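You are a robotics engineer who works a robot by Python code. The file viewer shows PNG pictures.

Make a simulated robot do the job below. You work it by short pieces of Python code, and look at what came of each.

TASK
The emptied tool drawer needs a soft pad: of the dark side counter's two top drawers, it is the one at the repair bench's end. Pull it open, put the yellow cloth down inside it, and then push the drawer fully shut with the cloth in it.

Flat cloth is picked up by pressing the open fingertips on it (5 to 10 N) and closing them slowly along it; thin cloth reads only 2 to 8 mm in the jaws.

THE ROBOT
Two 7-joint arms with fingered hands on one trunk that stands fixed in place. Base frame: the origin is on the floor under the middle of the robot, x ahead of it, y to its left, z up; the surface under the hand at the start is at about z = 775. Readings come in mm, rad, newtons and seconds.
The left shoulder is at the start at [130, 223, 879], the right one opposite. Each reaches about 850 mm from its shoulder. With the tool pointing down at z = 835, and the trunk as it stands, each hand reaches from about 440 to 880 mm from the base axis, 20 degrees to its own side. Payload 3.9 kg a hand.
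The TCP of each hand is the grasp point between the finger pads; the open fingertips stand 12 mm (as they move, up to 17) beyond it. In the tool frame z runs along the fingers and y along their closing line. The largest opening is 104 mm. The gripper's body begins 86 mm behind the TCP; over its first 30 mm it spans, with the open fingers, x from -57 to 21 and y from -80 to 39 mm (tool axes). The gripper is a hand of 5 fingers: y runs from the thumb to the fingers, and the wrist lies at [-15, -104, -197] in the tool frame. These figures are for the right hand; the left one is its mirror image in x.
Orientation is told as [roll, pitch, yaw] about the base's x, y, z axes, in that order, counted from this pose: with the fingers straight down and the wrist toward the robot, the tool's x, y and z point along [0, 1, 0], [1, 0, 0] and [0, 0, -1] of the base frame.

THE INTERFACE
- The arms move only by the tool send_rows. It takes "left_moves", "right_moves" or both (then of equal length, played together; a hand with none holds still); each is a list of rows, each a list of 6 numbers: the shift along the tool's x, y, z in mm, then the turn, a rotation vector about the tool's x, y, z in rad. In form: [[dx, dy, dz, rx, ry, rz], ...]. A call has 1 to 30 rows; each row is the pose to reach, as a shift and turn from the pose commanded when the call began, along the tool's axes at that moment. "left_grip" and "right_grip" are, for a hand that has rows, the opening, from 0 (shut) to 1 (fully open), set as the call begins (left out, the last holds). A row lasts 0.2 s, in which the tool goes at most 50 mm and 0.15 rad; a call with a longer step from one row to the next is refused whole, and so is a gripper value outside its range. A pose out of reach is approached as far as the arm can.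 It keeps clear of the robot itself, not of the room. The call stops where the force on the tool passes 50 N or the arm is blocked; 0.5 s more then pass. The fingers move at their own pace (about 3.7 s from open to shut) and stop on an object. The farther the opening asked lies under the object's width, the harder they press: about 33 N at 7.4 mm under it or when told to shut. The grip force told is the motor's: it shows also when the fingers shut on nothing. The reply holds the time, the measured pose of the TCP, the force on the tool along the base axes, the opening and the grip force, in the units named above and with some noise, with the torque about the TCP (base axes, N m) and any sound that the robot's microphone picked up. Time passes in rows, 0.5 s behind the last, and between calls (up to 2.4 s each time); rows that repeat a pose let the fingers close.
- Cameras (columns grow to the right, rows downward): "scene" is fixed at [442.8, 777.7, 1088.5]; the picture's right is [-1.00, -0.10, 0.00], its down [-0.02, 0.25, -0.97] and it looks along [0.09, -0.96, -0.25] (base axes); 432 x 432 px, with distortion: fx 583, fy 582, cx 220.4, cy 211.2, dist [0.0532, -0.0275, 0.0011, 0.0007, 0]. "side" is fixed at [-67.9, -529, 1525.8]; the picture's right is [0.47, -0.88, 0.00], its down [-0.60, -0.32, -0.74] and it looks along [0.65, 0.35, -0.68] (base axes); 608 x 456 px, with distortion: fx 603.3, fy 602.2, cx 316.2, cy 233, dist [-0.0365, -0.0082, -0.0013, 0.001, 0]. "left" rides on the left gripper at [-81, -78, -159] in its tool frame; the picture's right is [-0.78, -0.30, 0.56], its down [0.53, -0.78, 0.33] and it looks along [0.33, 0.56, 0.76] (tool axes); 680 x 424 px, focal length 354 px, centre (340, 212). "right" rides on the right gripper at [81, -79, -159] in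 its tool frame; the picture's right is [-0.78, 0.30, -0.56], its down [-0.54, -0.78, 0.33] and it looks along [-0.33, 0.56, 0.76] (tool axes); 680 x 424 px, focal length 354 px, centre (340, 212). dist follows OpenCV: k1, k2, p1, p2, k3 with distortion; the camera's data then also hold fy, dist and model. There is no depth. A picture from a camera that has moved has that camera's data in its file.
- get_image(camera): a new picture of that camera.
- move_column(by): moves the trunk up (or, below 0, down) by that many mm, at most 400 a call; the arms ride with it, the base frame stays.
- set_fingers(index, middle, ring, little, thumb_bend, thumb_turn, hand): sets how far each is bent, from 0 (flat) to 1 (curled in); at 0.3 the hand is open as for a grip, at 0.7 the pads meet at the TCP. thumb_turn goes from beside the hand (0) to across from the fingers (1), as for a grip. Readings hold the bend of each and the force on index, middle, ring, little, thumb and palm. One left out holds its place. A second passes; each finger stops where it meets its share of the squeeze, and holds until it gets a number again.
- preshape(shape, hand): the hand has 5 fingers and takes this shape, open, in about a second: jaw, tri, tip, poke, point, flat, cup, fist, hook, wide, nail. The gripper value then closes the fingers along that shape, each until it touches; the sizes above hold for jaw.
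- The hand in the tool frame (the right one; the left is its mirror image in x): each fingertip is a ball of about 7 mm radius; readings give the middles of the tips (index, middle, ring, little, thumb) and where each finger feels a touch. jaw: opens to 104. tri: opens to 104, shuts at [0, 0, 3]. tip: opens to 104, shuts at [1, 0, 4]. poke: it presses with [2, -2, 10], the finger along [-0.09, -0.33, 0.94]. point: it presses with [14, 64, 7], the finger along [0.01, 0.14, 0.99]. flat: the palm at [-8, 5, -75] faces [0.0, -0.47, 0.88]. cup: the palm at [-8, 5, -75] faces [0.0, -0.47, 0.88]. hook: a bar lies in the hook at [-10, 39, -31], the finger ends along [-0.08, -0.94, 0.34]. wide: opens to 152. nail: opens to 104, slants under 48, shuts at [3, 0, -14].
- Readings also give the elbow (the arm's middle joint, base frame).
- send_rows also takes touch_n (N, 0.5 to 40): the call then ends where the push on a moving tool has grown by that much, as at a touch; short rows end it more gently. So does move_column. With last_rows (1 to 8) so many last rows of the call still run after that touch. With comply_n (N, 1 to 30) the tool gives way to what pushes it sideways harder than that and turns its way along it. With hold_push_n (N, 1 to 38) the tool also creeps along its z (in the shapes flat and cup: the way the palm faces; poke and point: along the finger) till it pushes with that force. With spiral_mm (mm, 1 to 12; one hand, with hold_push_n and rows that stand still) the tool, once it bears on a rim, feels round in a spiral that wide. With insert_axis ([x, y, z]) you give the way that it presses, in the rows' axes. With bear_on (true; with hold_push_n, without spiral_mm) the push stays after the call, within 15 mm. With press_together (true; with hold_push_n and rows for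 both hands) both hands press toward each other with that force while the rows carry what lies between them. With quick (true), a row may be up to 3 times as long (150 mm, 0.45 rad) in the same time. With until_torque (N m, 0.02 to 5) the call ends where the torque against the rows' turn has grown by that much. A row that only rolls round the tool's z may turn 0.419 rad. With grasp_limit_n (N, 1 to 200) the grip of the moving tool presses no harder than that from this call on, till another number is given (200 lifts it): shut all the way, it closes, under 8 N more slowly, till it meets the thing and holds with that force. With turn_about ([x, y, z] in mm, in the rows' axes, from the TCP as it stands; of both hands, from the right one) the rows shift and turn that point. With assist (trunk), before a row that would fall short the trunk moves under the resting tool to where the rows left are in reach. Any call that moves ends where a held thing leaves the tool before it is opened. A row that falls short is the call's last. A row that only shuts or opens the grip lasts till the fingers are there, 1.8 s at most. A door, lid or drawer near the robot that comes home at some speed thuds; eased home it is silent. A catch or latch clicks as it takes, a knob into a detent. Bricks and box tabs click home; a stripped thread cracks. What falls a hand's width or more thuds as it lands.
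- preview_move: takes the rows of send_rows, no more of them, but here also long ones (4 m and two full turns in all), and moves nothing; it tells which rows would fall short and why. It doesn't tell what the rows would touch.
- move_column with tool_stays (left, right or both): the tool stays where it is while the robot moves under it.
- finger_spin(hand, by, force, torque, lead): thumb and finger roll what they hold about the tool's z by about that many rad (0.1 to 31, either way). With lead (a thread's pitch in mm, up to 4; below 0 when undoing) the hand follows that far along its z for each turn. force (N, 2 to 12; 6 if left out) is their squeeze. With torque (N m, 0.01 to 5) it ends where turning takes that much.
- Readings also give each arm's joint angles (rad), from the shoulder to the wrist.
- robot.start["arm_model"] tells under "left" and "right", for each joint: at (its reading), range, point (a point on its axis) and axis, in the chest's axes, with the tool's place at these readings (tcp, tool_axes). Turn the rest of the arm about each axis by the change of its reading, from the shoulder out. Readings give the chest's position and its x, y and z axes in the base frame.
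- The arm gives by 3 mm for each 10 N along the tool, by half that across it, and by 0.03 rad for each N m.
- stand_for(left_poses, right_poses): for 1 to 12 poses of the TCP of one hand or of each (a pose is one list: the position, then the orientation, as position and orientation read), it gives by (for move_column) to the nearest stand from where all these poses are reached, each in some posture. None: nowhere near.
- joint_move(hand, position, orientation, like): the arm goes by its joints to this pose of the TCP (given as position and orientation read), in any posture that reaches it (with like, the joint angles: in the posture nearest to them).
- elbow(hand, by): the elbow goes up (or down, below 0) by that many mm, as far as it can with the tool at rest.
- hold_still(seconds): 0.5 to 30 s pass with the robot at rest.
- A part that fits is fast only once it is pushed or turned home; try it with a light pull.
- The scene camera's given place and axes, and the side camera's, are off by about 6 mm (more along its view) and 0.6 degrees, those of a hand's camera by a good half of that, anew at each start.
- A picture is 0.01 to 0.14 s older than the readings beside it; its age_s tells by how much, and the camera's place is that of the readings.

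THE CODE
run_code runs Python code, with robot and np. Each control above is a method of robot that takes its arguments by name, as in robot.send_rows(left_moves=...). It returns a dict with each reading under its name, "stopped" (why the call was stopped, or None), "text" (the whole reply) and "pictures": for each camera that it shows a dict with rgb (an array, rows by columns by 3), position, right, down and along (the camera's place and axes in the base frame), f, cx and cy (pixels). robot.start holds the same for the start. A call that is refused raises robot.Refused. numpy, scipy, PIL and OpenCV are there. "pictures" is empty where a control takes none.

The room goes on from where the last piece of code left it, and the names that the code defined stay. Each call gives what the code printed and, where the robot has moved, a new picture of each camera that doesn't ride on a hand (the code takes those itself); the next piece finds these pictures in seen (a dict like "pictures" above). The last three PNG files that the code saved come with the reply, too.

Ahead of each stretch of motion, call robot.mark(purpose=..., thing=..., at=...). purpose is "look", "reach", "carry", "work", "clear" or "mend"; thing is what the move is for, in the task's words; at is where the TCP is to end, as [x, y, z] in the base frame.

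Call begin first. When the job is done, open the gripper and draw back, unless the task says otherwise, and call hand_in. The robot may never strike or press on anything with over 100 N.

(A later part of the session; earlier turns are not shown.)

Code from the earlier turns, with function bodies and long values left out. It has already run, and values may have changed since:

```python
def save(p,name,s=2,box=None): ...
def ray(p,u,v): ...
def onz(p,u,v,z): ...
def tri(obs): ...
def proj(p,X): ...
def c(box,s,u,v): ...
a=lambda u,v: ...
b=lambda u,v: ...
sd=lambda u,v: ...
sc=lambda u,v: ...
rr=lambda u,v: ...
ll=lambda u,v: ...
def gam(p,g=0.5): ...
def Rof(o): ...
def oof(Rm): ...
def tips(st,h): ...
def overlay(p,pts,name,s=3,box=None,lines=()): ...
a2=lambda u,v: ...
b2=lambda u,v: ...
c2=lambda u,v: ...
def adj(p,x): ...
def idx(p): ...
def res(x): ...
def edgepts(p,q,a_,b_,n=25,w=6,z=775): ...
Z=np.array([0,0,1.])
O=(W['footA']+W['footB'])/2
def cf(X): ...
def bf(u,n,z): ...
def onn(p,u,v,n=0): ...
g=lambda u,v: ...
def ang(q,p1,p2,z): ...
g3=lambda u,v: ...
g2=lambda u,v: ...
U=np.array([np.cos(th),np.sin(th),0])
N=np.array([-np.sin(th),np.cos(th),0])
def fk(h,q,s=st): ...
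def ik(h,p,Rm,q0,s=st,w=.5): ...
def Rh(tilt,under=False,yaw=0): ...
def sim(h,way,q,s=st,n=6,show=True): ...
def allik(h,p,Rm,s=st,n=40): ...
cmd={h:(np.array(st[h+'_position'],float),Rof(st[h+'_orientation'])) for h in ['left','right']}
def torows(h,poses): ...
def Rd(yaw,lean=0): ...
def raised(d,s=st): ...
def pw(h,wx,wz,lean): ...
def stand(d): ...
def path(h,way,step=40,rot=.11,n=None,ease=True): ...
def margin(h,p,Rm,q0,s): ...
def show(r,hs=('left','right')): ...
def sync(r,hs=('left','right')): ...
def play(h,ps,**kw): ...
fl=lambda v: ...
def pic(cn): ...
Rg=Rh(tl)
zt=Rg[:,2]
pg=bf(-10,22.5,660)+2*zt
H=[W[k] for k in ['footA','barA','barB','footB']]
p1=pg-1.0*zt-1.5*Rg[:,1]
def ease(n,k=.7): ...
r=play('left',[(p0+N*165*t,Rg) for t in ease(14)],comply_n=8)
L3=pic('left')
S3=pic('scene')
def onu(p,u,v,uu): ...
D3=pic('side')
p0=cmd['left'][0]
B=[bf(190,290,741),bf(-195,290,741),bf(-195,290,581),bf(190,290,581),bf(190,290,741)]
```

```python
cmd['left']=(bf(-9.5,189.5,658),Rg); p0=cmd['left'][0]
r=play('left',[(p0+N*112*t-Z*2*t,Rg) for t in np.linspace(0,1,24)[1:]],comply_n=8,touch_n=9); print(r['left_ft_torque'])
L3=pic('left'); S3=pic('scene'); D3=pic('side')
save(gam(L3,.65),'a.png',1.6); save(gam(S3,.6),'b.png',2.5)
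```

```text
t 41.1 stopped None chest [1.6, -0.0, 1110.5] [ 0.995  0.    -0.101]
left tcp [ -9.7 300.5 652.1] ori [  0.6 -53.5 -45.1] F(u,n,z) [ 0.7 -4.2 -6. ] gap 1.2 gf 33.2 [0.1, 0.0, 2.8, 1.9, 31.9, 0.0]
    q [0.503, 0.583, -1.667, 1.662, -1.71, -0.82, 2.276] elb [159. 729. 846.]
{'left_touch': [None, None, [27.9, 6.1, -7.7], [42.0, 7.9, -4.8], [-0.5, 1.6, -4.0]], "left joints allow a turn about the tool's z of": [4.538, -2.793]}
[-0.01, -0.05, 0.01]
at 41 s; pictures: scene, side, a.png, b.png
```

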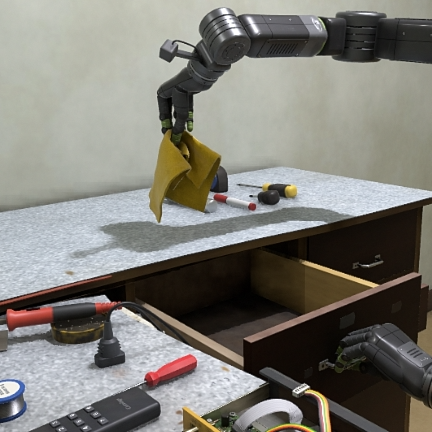

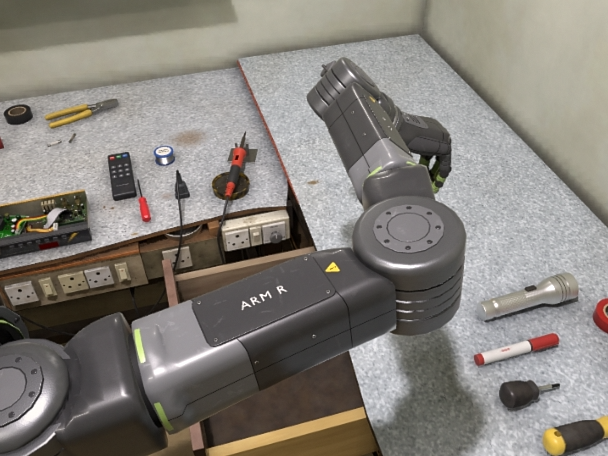

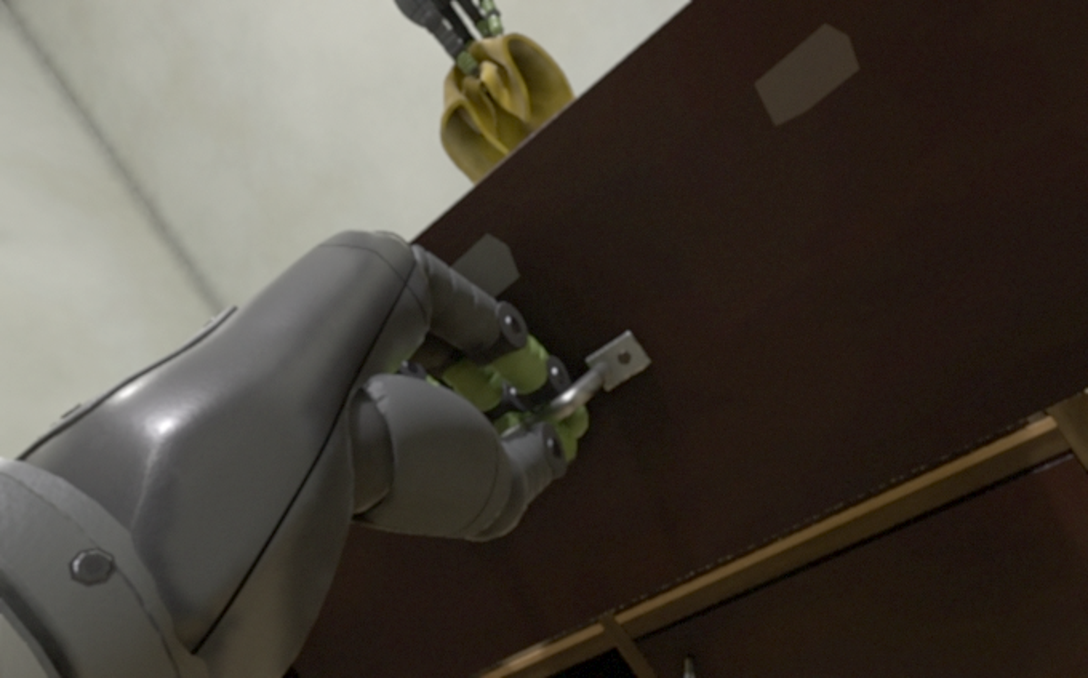

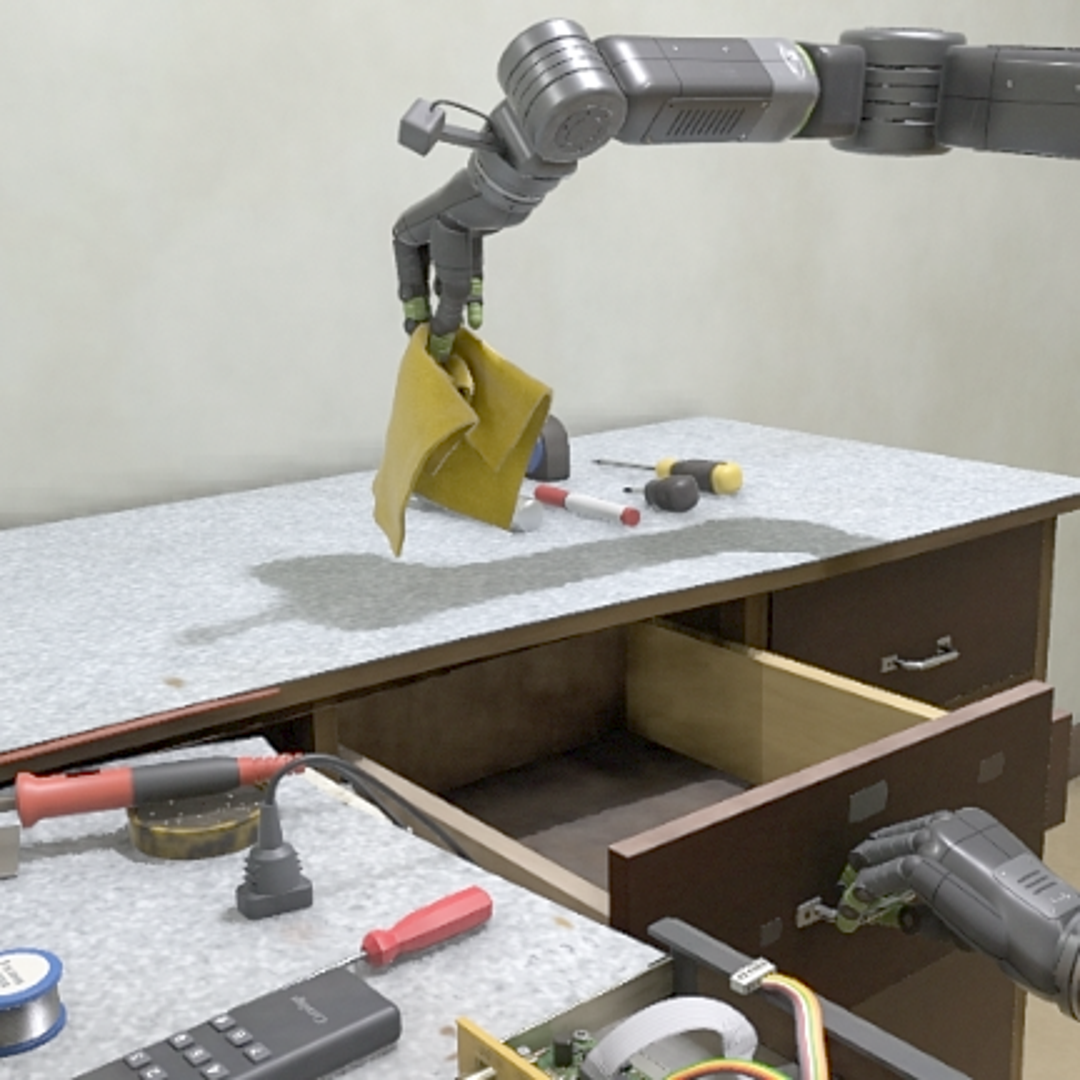

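```python
s25=lambda u,v:c((0,0),2.5,u,v)
for z_ in [590,600,610,620]:
    print(z_,[cf(onz(S3,*s25(*uv),z_)).round() for uv in [(626,728),(755,785),(445,793)]])
for z_ in [700,710,720]:
    print(z_,[cf(onz(S3,*s25(*uv),z_)).round() for uv in [(750,657),(930,718),(600,893)]],[cf(onz(D3,*uv,z_)).round() for uv in [(363,407),(208,448),(178,283)]])
print('front',[cf(onz(S3,*s25(*uv),741)).round() for uv in [(610,846),(626,857),(1035,680)]])
print('cloth corners',[cf(onn(S3,*s25(*uv),-120)).round() for uv in [(397,556),(510,529),(375,485)]],[cf(onn(S3,*s25(*uv),-70)).round() for uv in [(476,420),(497,471),(552,395)]])
way=[(bf(5,20,958),Rd(-44,10)),(bf(-5,88,900),Rd(-45,6)),(bf(-5,88,770),Rd(-45,0))]
way2=[(bf(-5,115,715),Rd(-45,-5)),(bf(-5,165,660),Rd(-45,-12)),(bf(-5,190,625),Rd(-45,-18))]
ps=path('right',way+way2)
print(len(ps),robot.preview_move(right_moves=torows('right',ps))['text'])
q=sim('right',way+way2,np.array(r['right_joint angles']),r)
for p,Rm in way[1:]+way2: print(cf(p+np.array([[81,-79,-159],[-15,-104,-197],[0,-68,-60],[0,-75,-116],[0,45,-50],[0,39,-90]])@Rm.T)[:,1:].round().tolist())
```

```text
590 [array([-186., -130.,  590.]), array([-183.,   32.,  590.]), array([  20., -123.,  590.])]
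600 [array([-169., -112.,  600.]), array([-166.,   47.,  600.]), array([  32., -105.,  600.])]
610 [array([-153.,  -93.,  610.]), array([-150.,   63.,  610.]), array([ 44., -86., 610.])]
620 [array([-136.,  -75.,  620.]), array([-133.,   78.,  620.]), array([ 57., -68., 620.])]
700 [array([-181.,   26.,  700.]), array([-181.,  201.,  700.]), array([167., 242., 700.])] [array([-187.,   24.,  700.]), array([-185.,  264.,  700.]), array([156., 262., 700.])]
710 [array([-160.,   46.,  710.]), array([-159.,  217.,  710.]), array([179., 257., 710.])] [array([-193.,   26.,  710.]), array([-191.,  263.,  710.]), array([146., 262., 710.])]
720 [array([-139.,   65.,  720.]), array([-138.,  232.,  720.]), array([192., 271., 720.])] [array([-198.,   29.,  720.]), array([-196.,  263.,  720.]), array([137., 262., 720.])]
front [array([180., 266., 741.]), array([182., 280., 741.]), array([-205.,  267.,  741.])]
cloth corners [array([  58., -120.,  799.]), array([ -51., -120.,  802.]), array([  75., -120.,  858.])] [array([ 16., -70., 906.]), array([ -2., -70., 865.]), array([-57., -70., 917.])]
18 every row is in reach
right fingertips at the last pose, as now bent (base frame): [[420.0, -109.0, 615.0], [408.0, -120.0, 615.0], [394.0, -131.0, 620.0], [386.0, -146.0, 633.0], [406.0, -104.0, 622.0]]
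   [  5.  20. 958.] err 0.0 0.0 [ 1.82  0.68 -1.67  1.89  0.91 -1.83  1.88] elb [-297.   54. 1145.] wr [ -12.  157. 1134.]
   [ -5.  88. 900.] err 0.0 0.0 [ 1.71  0.63 -1.69  2.03  0.93 -1.9   2.11] elb [-278.   56. 1115.] wr [ -20.  213. 1085.]
   [ -5.  88. 770.] err 0.0 0.0 [ 1.48  0.62 -1.8   1.89  0.77 -1.66  2.16] elb [-279.   60. 1051.] wr [-20. 193. 967.]
   [ -5. 115. 715.] err 0.0 0.0 [ 1.38  0.58 -1.82  1.83  0.75 -1.57  2.2 ] elb [-273.   69. 1021.] wr [-20. 202. 921.]
   [ -5. 165. 660.] err 0.0 0.0 [ 1.27  0.52 -1.83  1.77  0.75 -1.48  2.25] elb [-262.   83.  987.] wr [-20. 226. 875.]
   [ -5. 190. 625.] err 0.0 0.0 [ 1.2   0.5  -1.82  1.7   0.78 -1.38  2.23] elb [-262.   92.  967.] wr [-20. 228. 845.]
[[183.0, 1050.0], [212.0, 1085.0], [162.0, 953.0], [175.0, 1008.0], [48.0, 954.0], [59.0, 994.0]]
[[167.0, 929.0], [192.0, 967.0], [156.0, 830.0], [163.0, 886.0], [43.0, 820.0], [49.0, 860.0]]
[[180.0, 880.0], [201.0, 920.0], [178.0, 781.0], [180.0, 837.0], [66.0, 761.0], [68.0, 801.0]]
[[209.0, 832.0], [226.0, 874.0], [219.0, 733.0], [214.0, 789.0], [111.0, 700.0], [108.0, 740.0]]
[[216.0, 801.0], [228.0, 844.0], [236.0, 703.0], [225.0, 758.0], [132.0, 659.0], [125.0, 699.0]]
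at 41 s; pictures: scene, side
```

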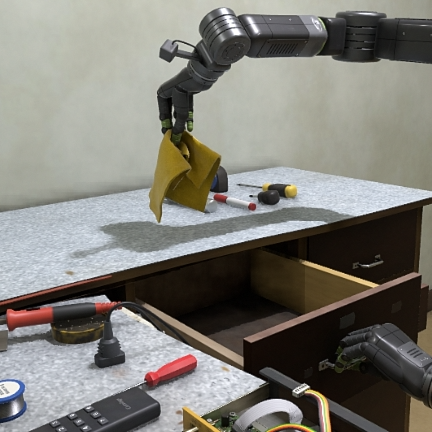

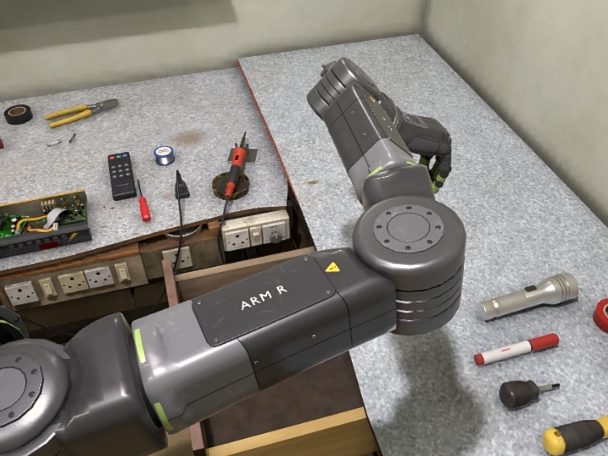

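```python
robot.mark(purpose='carry',thing='yellow cloth',at=fl(bf(-8,190,615)))
way=[(bf(3,20,962),Rd(-44,11)),(bf(-8,100,905),Rd(-45,8)),(bf(-8,95,762),Rd(-45,0))]
ps=path('right',way,step=28)
pv=robot.preview_move(right_moves=torows('right',ps))['text']; print(len(ps),pv)
if pv.startswith('every'):
    r=play('right',ps); show(r,['left'])
    R3=pic('right'); S3=pic('scene'); D3=pic('side')
    save(gam(R3,.7),'a.png',1.6); save(gam(S3,.6),'b.png',2.5)
```

```text
18 every row is in reach
right fingertips at the last pose, as now bent (base frame): [[486.0, -180.0, 753.0], [475.0, -191.0, 753.0], [460.0, -201.0, 757.0], [449.0, -213.0, 770.0], [472.0, -173.0, 755.0]]
t 45.2 stopped None chest [1.2, 0.8, 1111.1] [ 0.995  0.    -0.1  ]
right tcp [ -9.3  93.8 758.8] ori [ -0.1   0.1 -44.7] F(u,n,z) [0.9 0.4 0.2] gap 0.3 gf 33.0 [0.1, 0.0, 0.2, 0.0, 0.0, 0.1]
    q [1.62, 0.567, -2.011, 1.904, 0.846, -1.555, 2.29] elb [-265.   59. 1087.]
{'left_touch': [None, None, [27.4, 5.8, -6.6], [41.5, 6.9, -5.7], [-1.7, 2.0, -4.1]], "right joints allow a turn about the tool's z of": [1.047, -1.571]}
t 45.2 stopped None chest [1.2, 0.8, 1111.1] [ 0.995  0.    -0.1  ]
left tcp [ -9.3 302.  652. ] ori [  0.5 -53.5 -45.1] F(u,n,z) [ 0.6 -4.2 -5.6] gap 1.2 gf 32.6 [0.0, 0.0, 3.0, 1.6, 31.9, 0.1]
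    q [0.501, 0.583, -1.669, 1.658, -1.712, -0.822, 2.279] elb [160. 729. 845.]
{'left_touch': [None, None, [27.4, 5.8, -6.6], [41.5, 6.9, -5.7], [-1.7, 2.0, -4.1]], "right joints allow a turn about the tool's z of": [1.047, -1.571]}
at 45 s; pictures: scene, side, a.png, b.png
```

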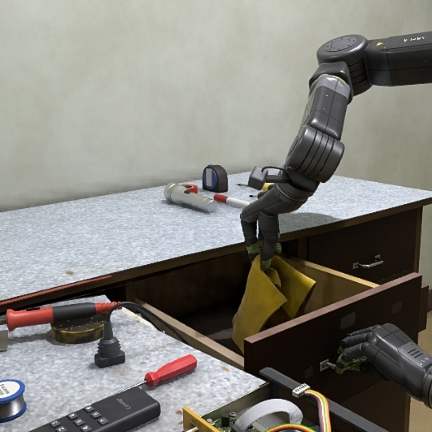

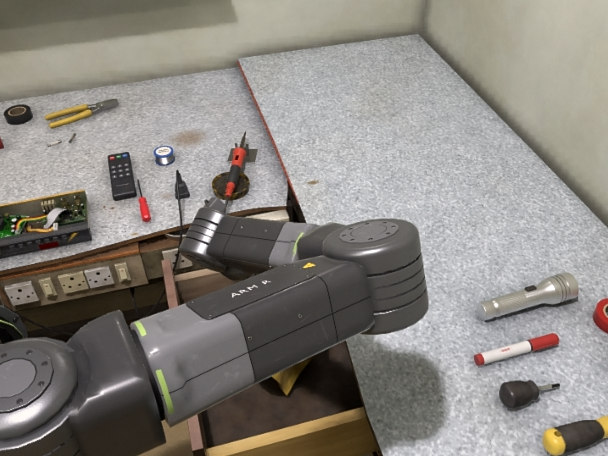

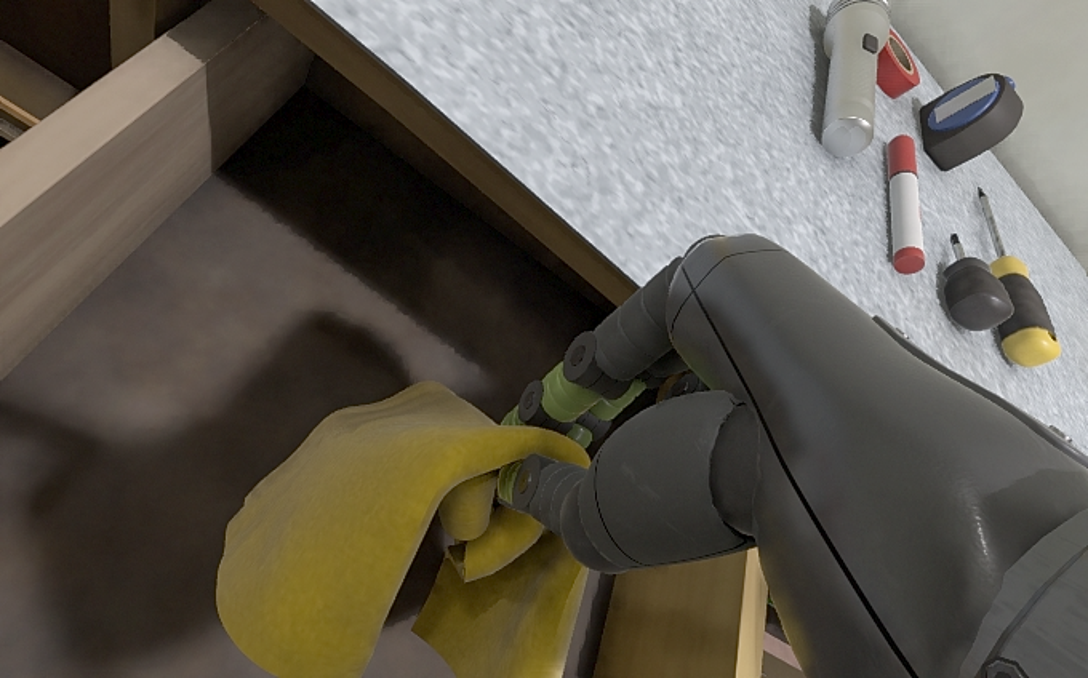

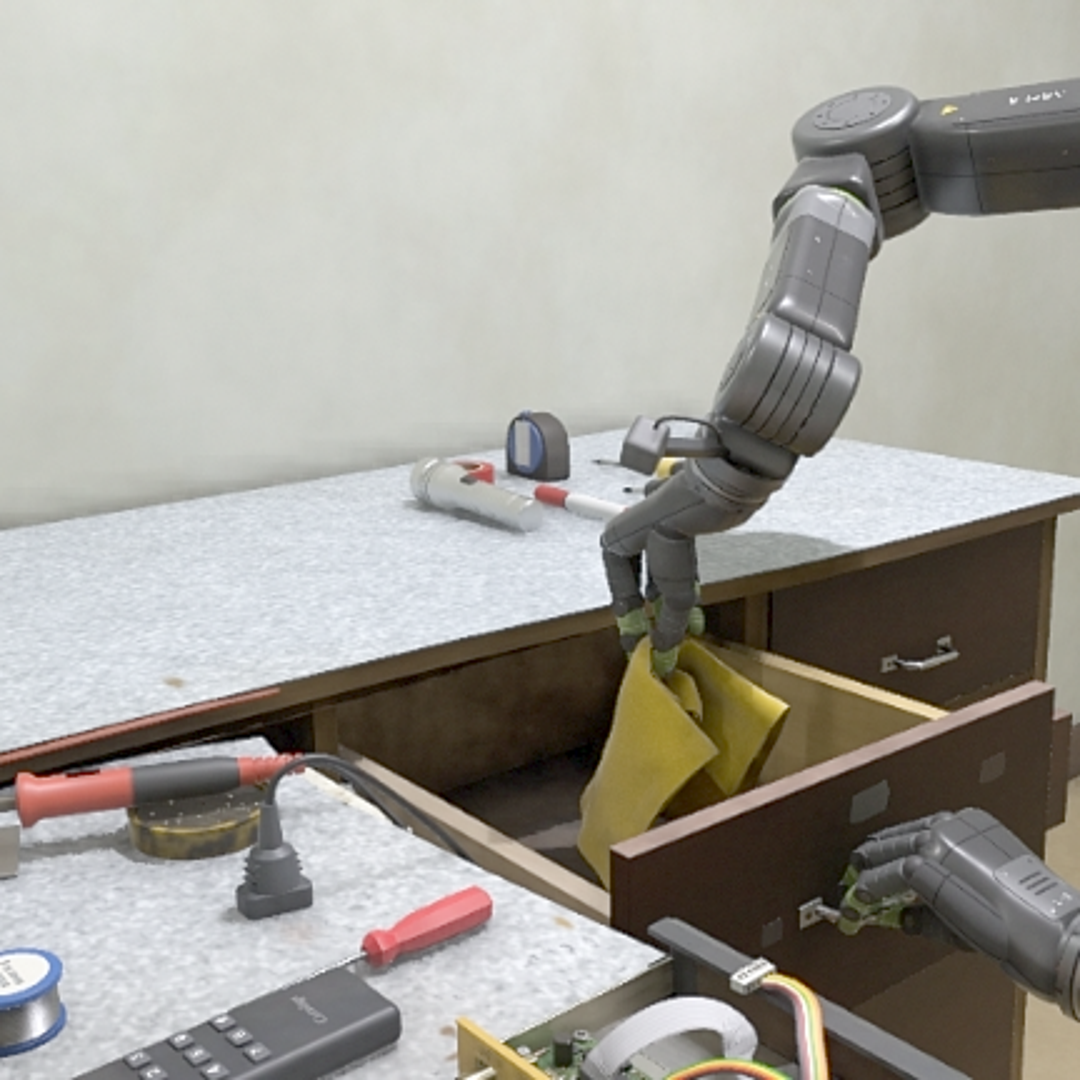

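```python
h16=lambda u,v:c((0,0),1.6,u,v)
print([cf(onu(R3,*h16(*uv),160)).round() for uv in [(218,170),(0,380),(305,85),(205,65),(0,228)]])
way=[(bf(-8,132,742),Rd(-45,-5)),(bf(-8,172,700),Rd(-45,-12)),(bf(-8,190,655),Rd(-45,-18)),(bf(-8,193,624),Rd(-45,-20))]
ps=path('right',way,step=15)
pv=robot.preview_move(right_moves=torows('right',ps))['text']; print(len(ps),pv)
if pv.startswith('every'):
    r=play('right',ps); show(r,['left']); print(cf(tips(r,'right')))
    R3=pic('right'); S3=pic('scene'); D3=pic('side')
    save(gam(R3,.7),'a.png',1.6); save(gam(S3,.6),'b.png',2.5); save(gam(D3,.7),'c.png',4,(150,230,400,456))
```

```text
[array([160., -28., 597.]), array([160., 120., 602.]), array([ 160., -121.,  596.]), array([160.,   1., 704.]), array([160.,  99., 705.])]
15 every row is in reach
right fingertips at the last pose, as now bent (base frame): [[415.0, -109.0, 614.0], [404.0, -120.0, 615.0], [390.0, -131.0, 619.0], [382.0, -146.0, 631.0], [402.0, -104.0, 621.0]]
t 50.3 stopped None chest [0.8, -0.6, 1110.3] [ 0.995  0.    -0.101]
right tcp [ -9.1 192.3 621.3] ori [  0.1  20.2 -44.7] F(u,n,z) [-0.6 -0.  -0.2] gap 0.3 gf 33.3 [0.0, 0.0, 0.1, 0.0, 0.0, 0.0]
    q [1.333, 0.471, -2.012, 1.712, 0.885, -1.243, 2.313] elb [-243.   83. 1001.]
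{'left_touch': [None, None, [26.7, 6.3, -7.8], [40.9, 7.0, -5.5], [-1.0, 3.2, -3.2]], "right joints allow a turn about the tool's z of": [1.571, -6.283]}
t 50.3 stopped None chest [0.8, -0.6, 1110.3] [ 0.995  0.    -0.101]
left tcp [ -9.4 302.5 651.7] ori [  0.3 -53.6 -45.1] F(u,n,z) [ 0.1 -5.4 -7.3] gap 1.4 gf 33.3 [0.0, 0.0, 3.2, 1.9, 34.3, 0.0]
    q [0.503, 0.585, -1.669, 1.66, -1.717, -0.822, 2.283] elb [159. 731. 847.]
{'left_touch': [None, None, [26.7, 6.3, -7.8], [40.9, 7.0, -5.5], [-1.0, 3.2, -3.2]], "right joints allow a turn about the tool's z of": [1.571, -6.283]}
[[ -2.96  189.811 617.279]
 [-17.858 190.02  615.33 ]
 [-35.678 192.159 620.267]
 [-51.973 186.37  632.307]
 [ -8.135 203.654 622.15 ]]
at 50 s; pictures: scene, side, a.png, b.png, c.png
```

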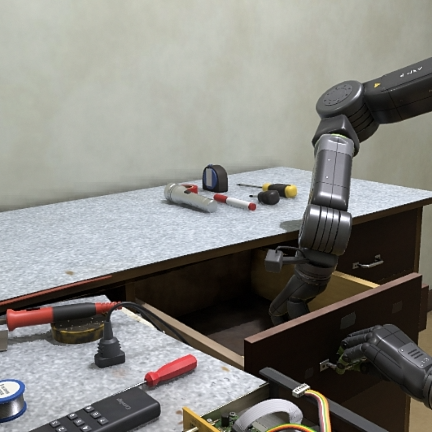

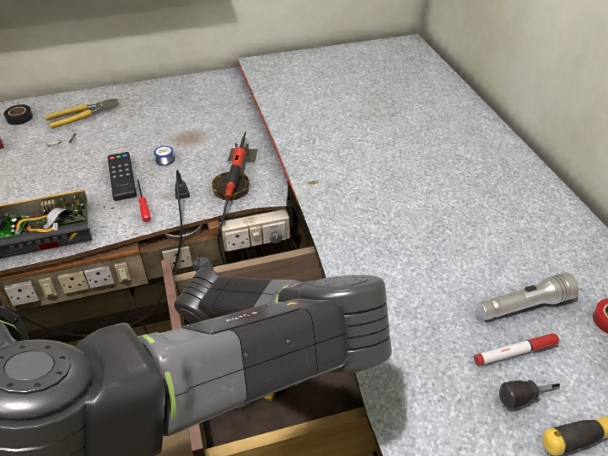

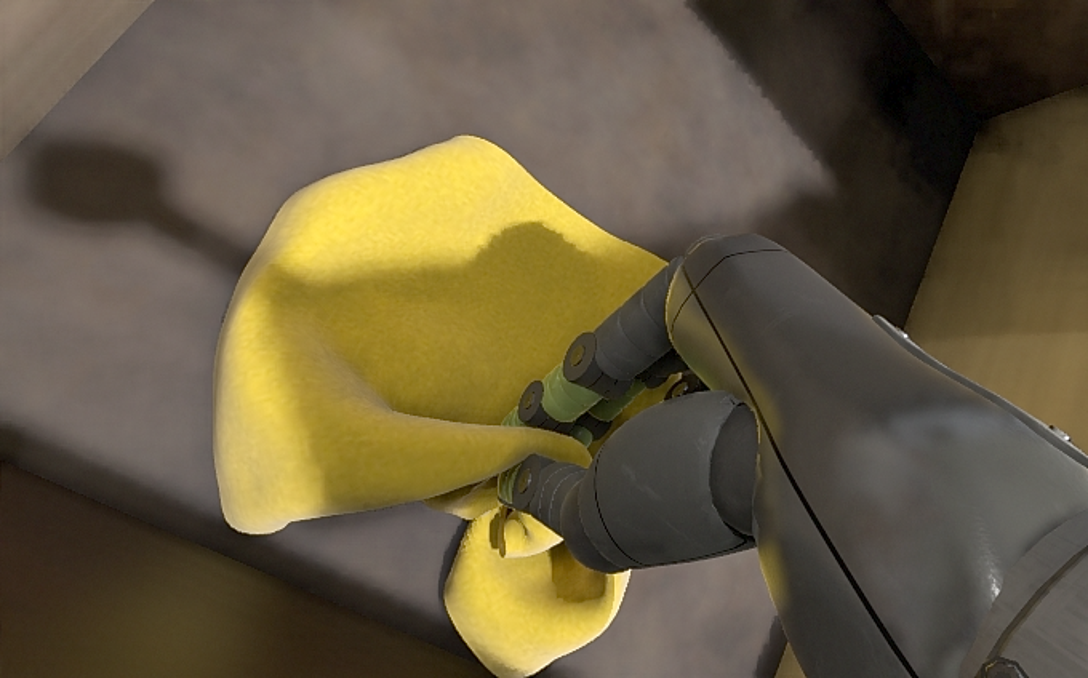

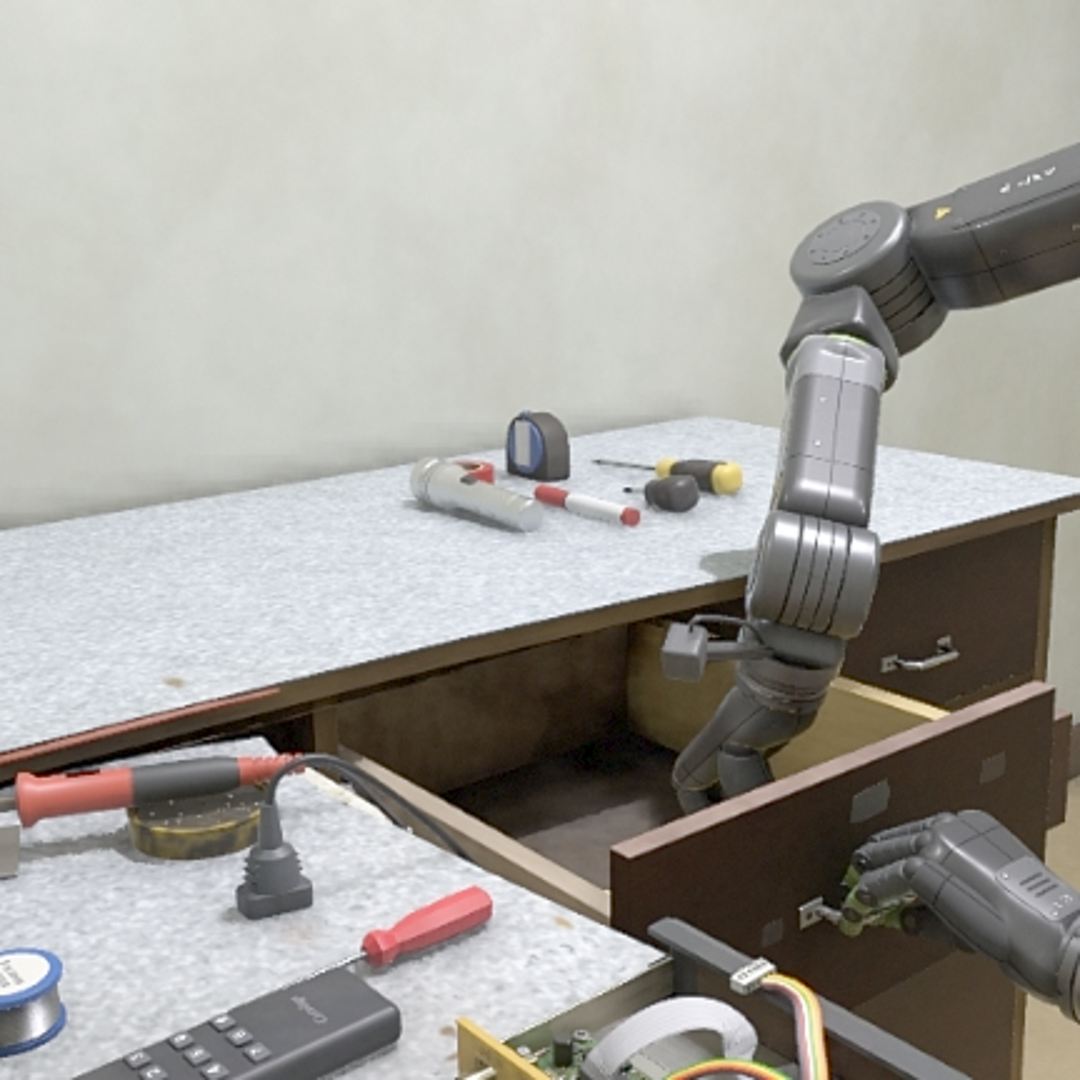

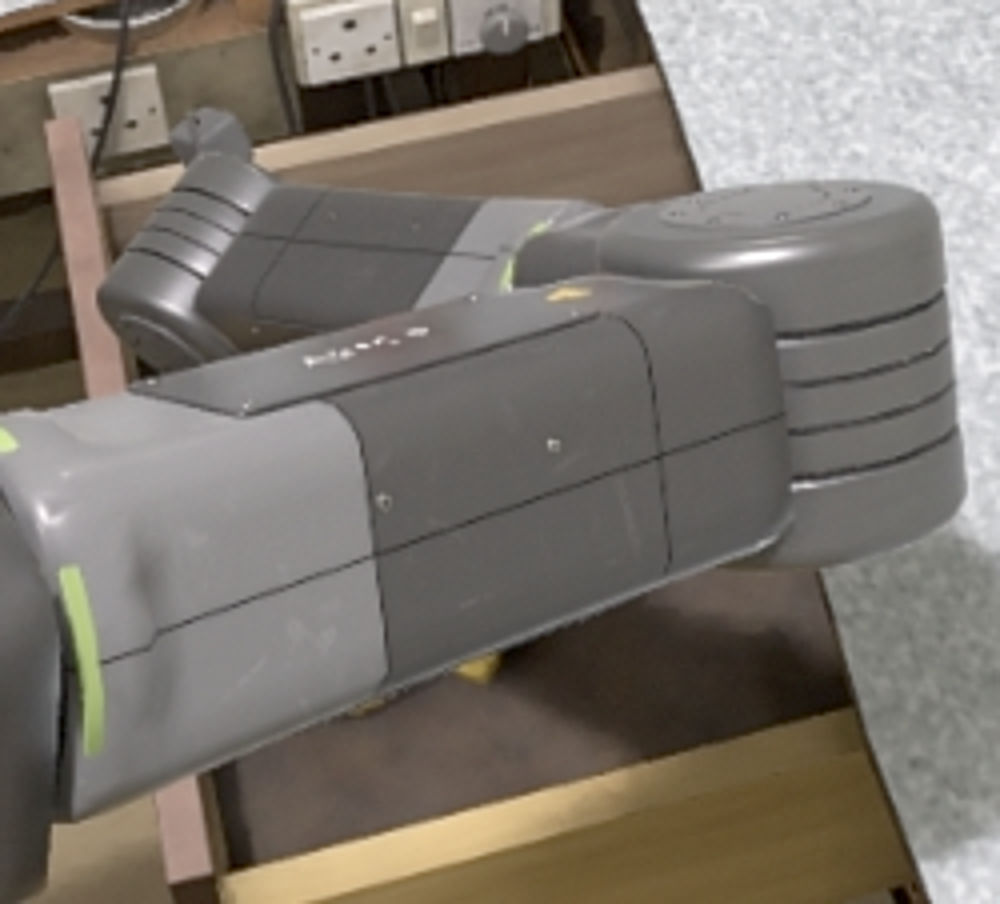

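```python
robot.mark(purpose='clear',thing='yellow cloth',at=fl(bf(-30,130,850)))
Rm=cmd['right'][1]
r=play('right',[(bf(-8,193-12*t,624-3*t),Rm) for t in np.linspace(0,1,9)[1:]],right_grip=.55)
R3=pic('right'); save(gam(R3,.7),'a.png',1.6)
if not r['stopped']:
    ps=path('right',[(bf(-8,172,690),Rd(-45,-19)),(bf(-15,150,775),Rd(-45,-17)),(bf(-30,130,850),Rd(-45,-14))],step=25)
    pv=robot.preview_move(right_moves=torows('right',ps))['text']; print(len(ps),pv)
    if pv.startswith('every'):
        r=play('right',ps); show(r,['left'])
        R3=pic('right'); S3=pic('scene'); D3=pic('side')
        save(gam(R3,.7),'b.png',1.6); save(gam(S3,.6),'c.png',2.5)
```

```text
t 52.5 stopped None chest [0.3, -0.3, 1110.3] [ 0.995  0.    -0.1  ]
right tcp [ -8.6 178.7 619.9] ori [  0.   20.1 -44.8] F(u,n,z) [-0.1  0.4  4.1] gap 56.3 gf 0.0 [0.1, 0.0, 0.0, 0.1, 0.0, 0.0]
    q [1.333, 0.482, -2.007, 1.682, 0.892, -1.225, 2.278] elb [-249.   81.  998.]
{'left_touch': [None, None, [27.3, 6.2, -7.3], [42.1, 7.0, -5.4], [-1.2, 3.2, -2.3]], "right joints allow a turn about the tool's z of": [1.571, -6.283]}
12 every row is in reach
right fingertips at the last pose, as now bent (base frame): [[467.0, -192.0, 834.0], [454.0, -204.0, 834.0], [444.0, -217.0, 837.0], [437.0, -231.0, 849.0], [412.0, -147.0, 852.0]]
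t 55.4 stopped None chest [0.6, -0.8, 1110.3] [ 0.995  0.    -0.101]
right tcp [-31.3 130.1 845. ] ori [  0.1  14.4 -44.8] F(u,n,z) [-0.1  0.2 -0.2] gap 56.6 gf 0.0 [0.0, 0.0, 0.1, 0.1, 0.2, 0.0]
    q [1.778, 0.728, -1.845, 2.058, 1.208, -1.562, 2.142] elb [-309.   52. 1132.]
{'left_touch': [None, None, [26.1, 6.5, -7.3], [42.4, 7.7, -4.9], [-1.1, 3.2, -2.2]], "right joints allow a turn about the tool's z of": [1.222, -4.538]}
t 55.4 stopped None chest [0.6, -0.8, 1110.3] [ 0.995  0.    -0.101]
left tcp [ -9.5 300.8 651.8] ori [  0.6 -53.5 -45.4] F(u,n,z) [ 0.4 -2.7 -6.8] gap 1.3 gf 33.1 [0.0, 0.0, 3.1, 0.9, 35.1, 0.0]
    q [0.504, 0.585, -1.67, 1.66, -1.717, -0.822, 2.283] elb [160. 731. 846.]
{'left_touch': [None, None, [26.1, 6.5, -7.3], [42.4, 7.7, -4.9], [-1.1, 3.2, -2.2]], "right joints allow a turn about the tool's z of": [1.222, -4.538]}
at 55 s; pictures: scene, side, a.png, b.png, c.png
```

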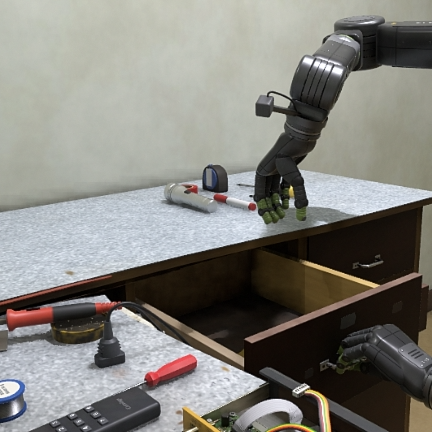

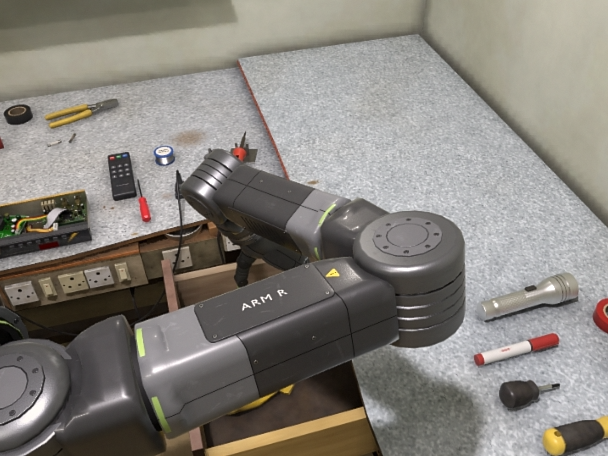

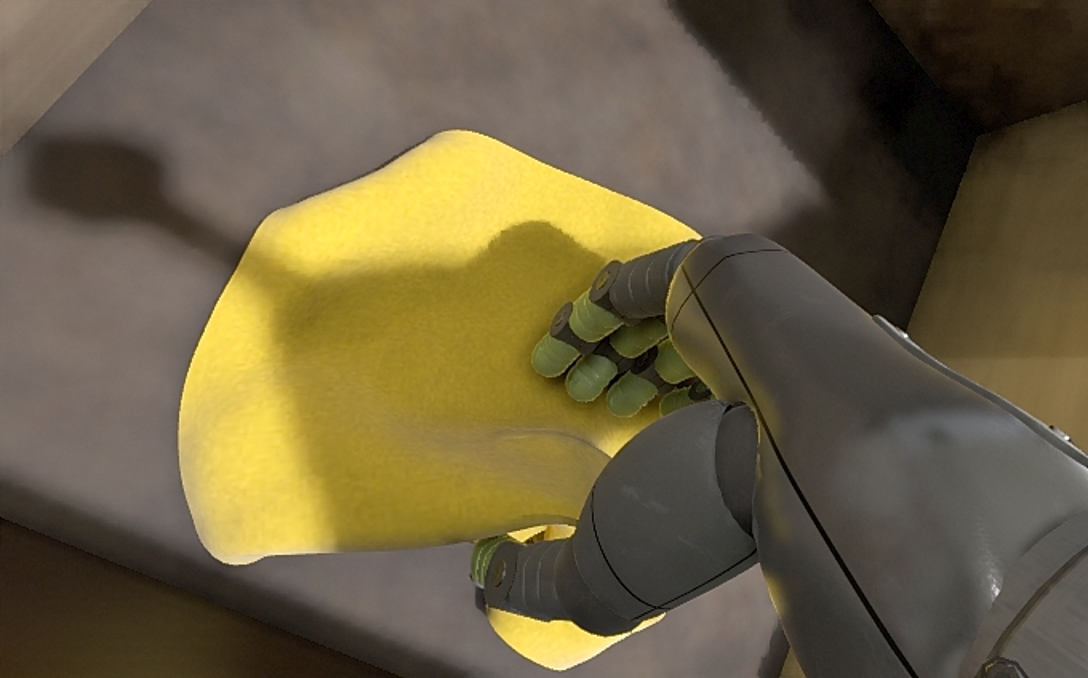

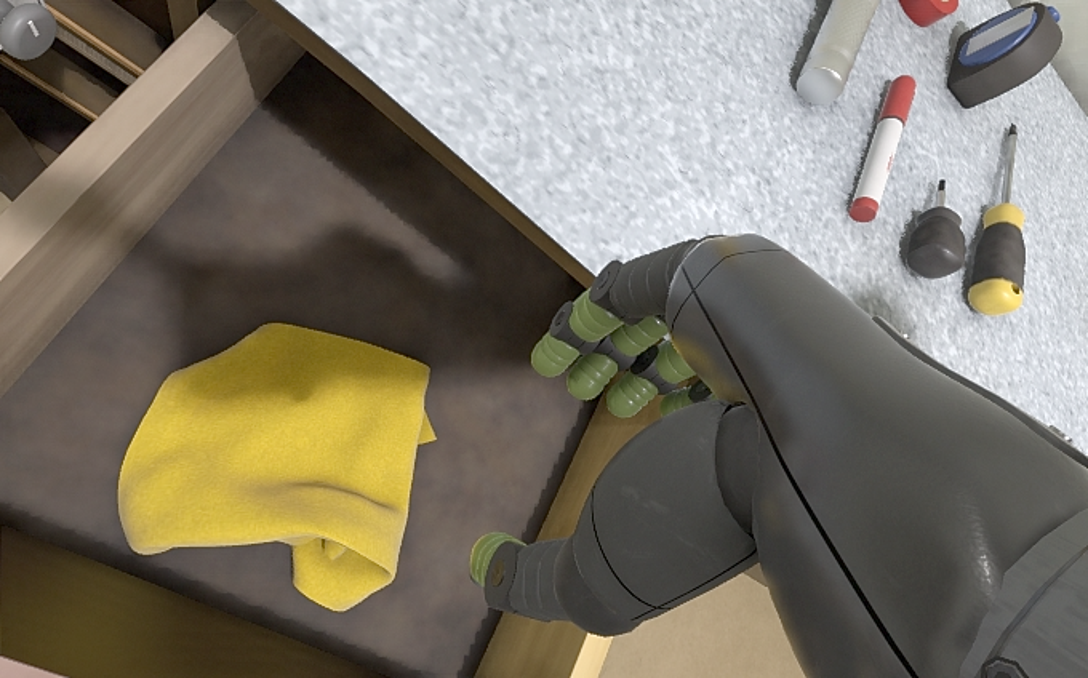

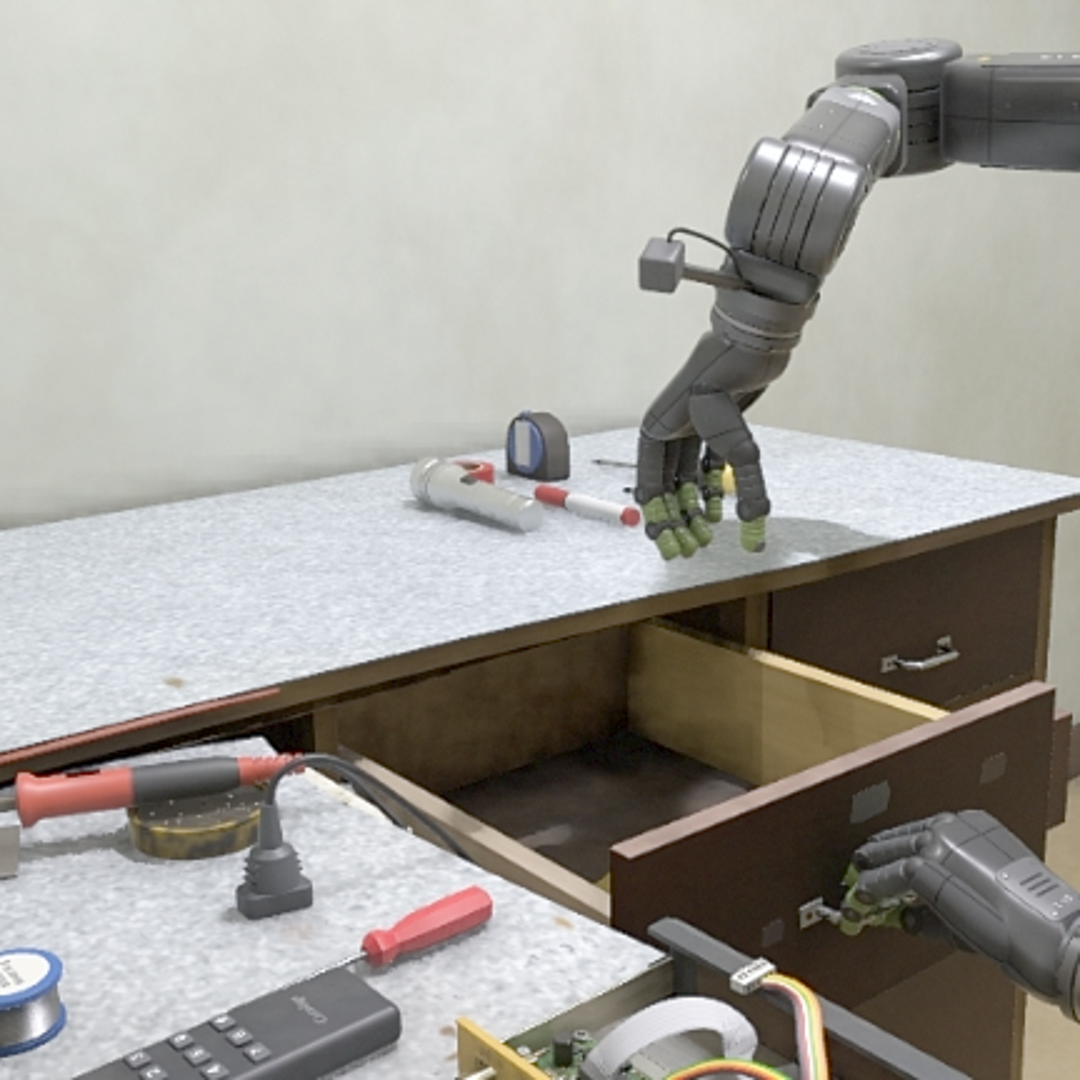

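```python
robot.mark(purpose='work',thing='top drawer at the bench end',at=fl(bf(-10,17,653)))
cmd['left']=(bf(-9.5,301.5,656),Rg); p0=cmd['left'][0]
ps=[(p0-N*252*t,Rg) for t in ease(19)]
pv=robot.preview_move(left_moves=torows('left',ps+[(p0-N*d,Rg) for d in (270,280,290,295)]))['text']; print(pv)
if pv.startswith('every'):
    r=play('left',ps,comply_n=8)
    if not r['stopped']:
        p0=cmd['left'][0]; cmd['left']=(p0,Rg); d=cf(p0)[1]-8
        r=play('left',[(p0-N*d*t,Rg) for t in np.linspace(0,1,15)[1:]],comply_n=8,touch_n=12)
    R3=pic('right'); S3=pic('scene'); L3=pic('left')
    overlay(gam(R3,.7),H,'a.png',1.6); overlay(gam(S3,.6),H,'b.png',7,(170,230,330,350)); overlay(gam(L3,.65),H,'c.png',2)
```

```text
every row is in reach
left fingertips at the last pose, as now bent (base frame): [[540.0, -252.0, 661.0], [548.0, -239.0, 660.0], [561.0, -227.0, 664.0], [565.0, -207.0, 670.0], [539.0, -245.0, 658.0]]
t 59.8 stopped None chest [1.3, -1.5, 1109.5] [ 0.995  0.    -0.101]
left tcp [ -8.9  53.5 650.8] ori [  0.5 -53.6 -45.1] F(u,n,z) [ 0.6  4.6 -7. ] gap 1.5 gf 33.2 [0.0, 0.1, 2.7, 2.3, 37.7, 0.0]
    q [0.77, -0.07, -1.618, 0.827, -1.712, -0.644, 2.615] elb [ 79. 517. 849.]
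{'left_touch': [None, None, [27.9, 5.6, -8.6], [42.6, 6.2, -7.5], [0.1, 2.2, -2.4]], "left joints allow a turn about the tool's z of": [2.094, -0.698]}
t 63.2 stopped None chest [0.5, -0.5, 1111.8] [ 0.995  0.    -0.1  ]
left tcp [ -7.9  11.8 650.8] ori [  0.4 -54.  -44.8] F(u,n,z) [ 1.  12.2 -6.7] gap 1.5 gf 33.1 [0.1, 3.7, 1.2, 3.6, 0.0, 0.0]
    q [0.843, -0.304, -1.817, 0.408, -1.705, -0.714, 2.911] elb [ 29. 465. 880.]
{'left_touch': [None, [10.5, 22.4, -0.1], [29.5, 4.5, -10.9], [42.0, 6.6, -8.6], None], 'left hand out of reach, approached as far as the arm can': "row 14 (row 14: the arm would meet the robot's body; short by 1.0 mm and 0.0 rad)", "left joints allow a turn about the tool's z of": [0.524, 0.0], 'heard': 'thud'}
at 63 s; pictures: scene, side, a.png, b.png, c.png
```

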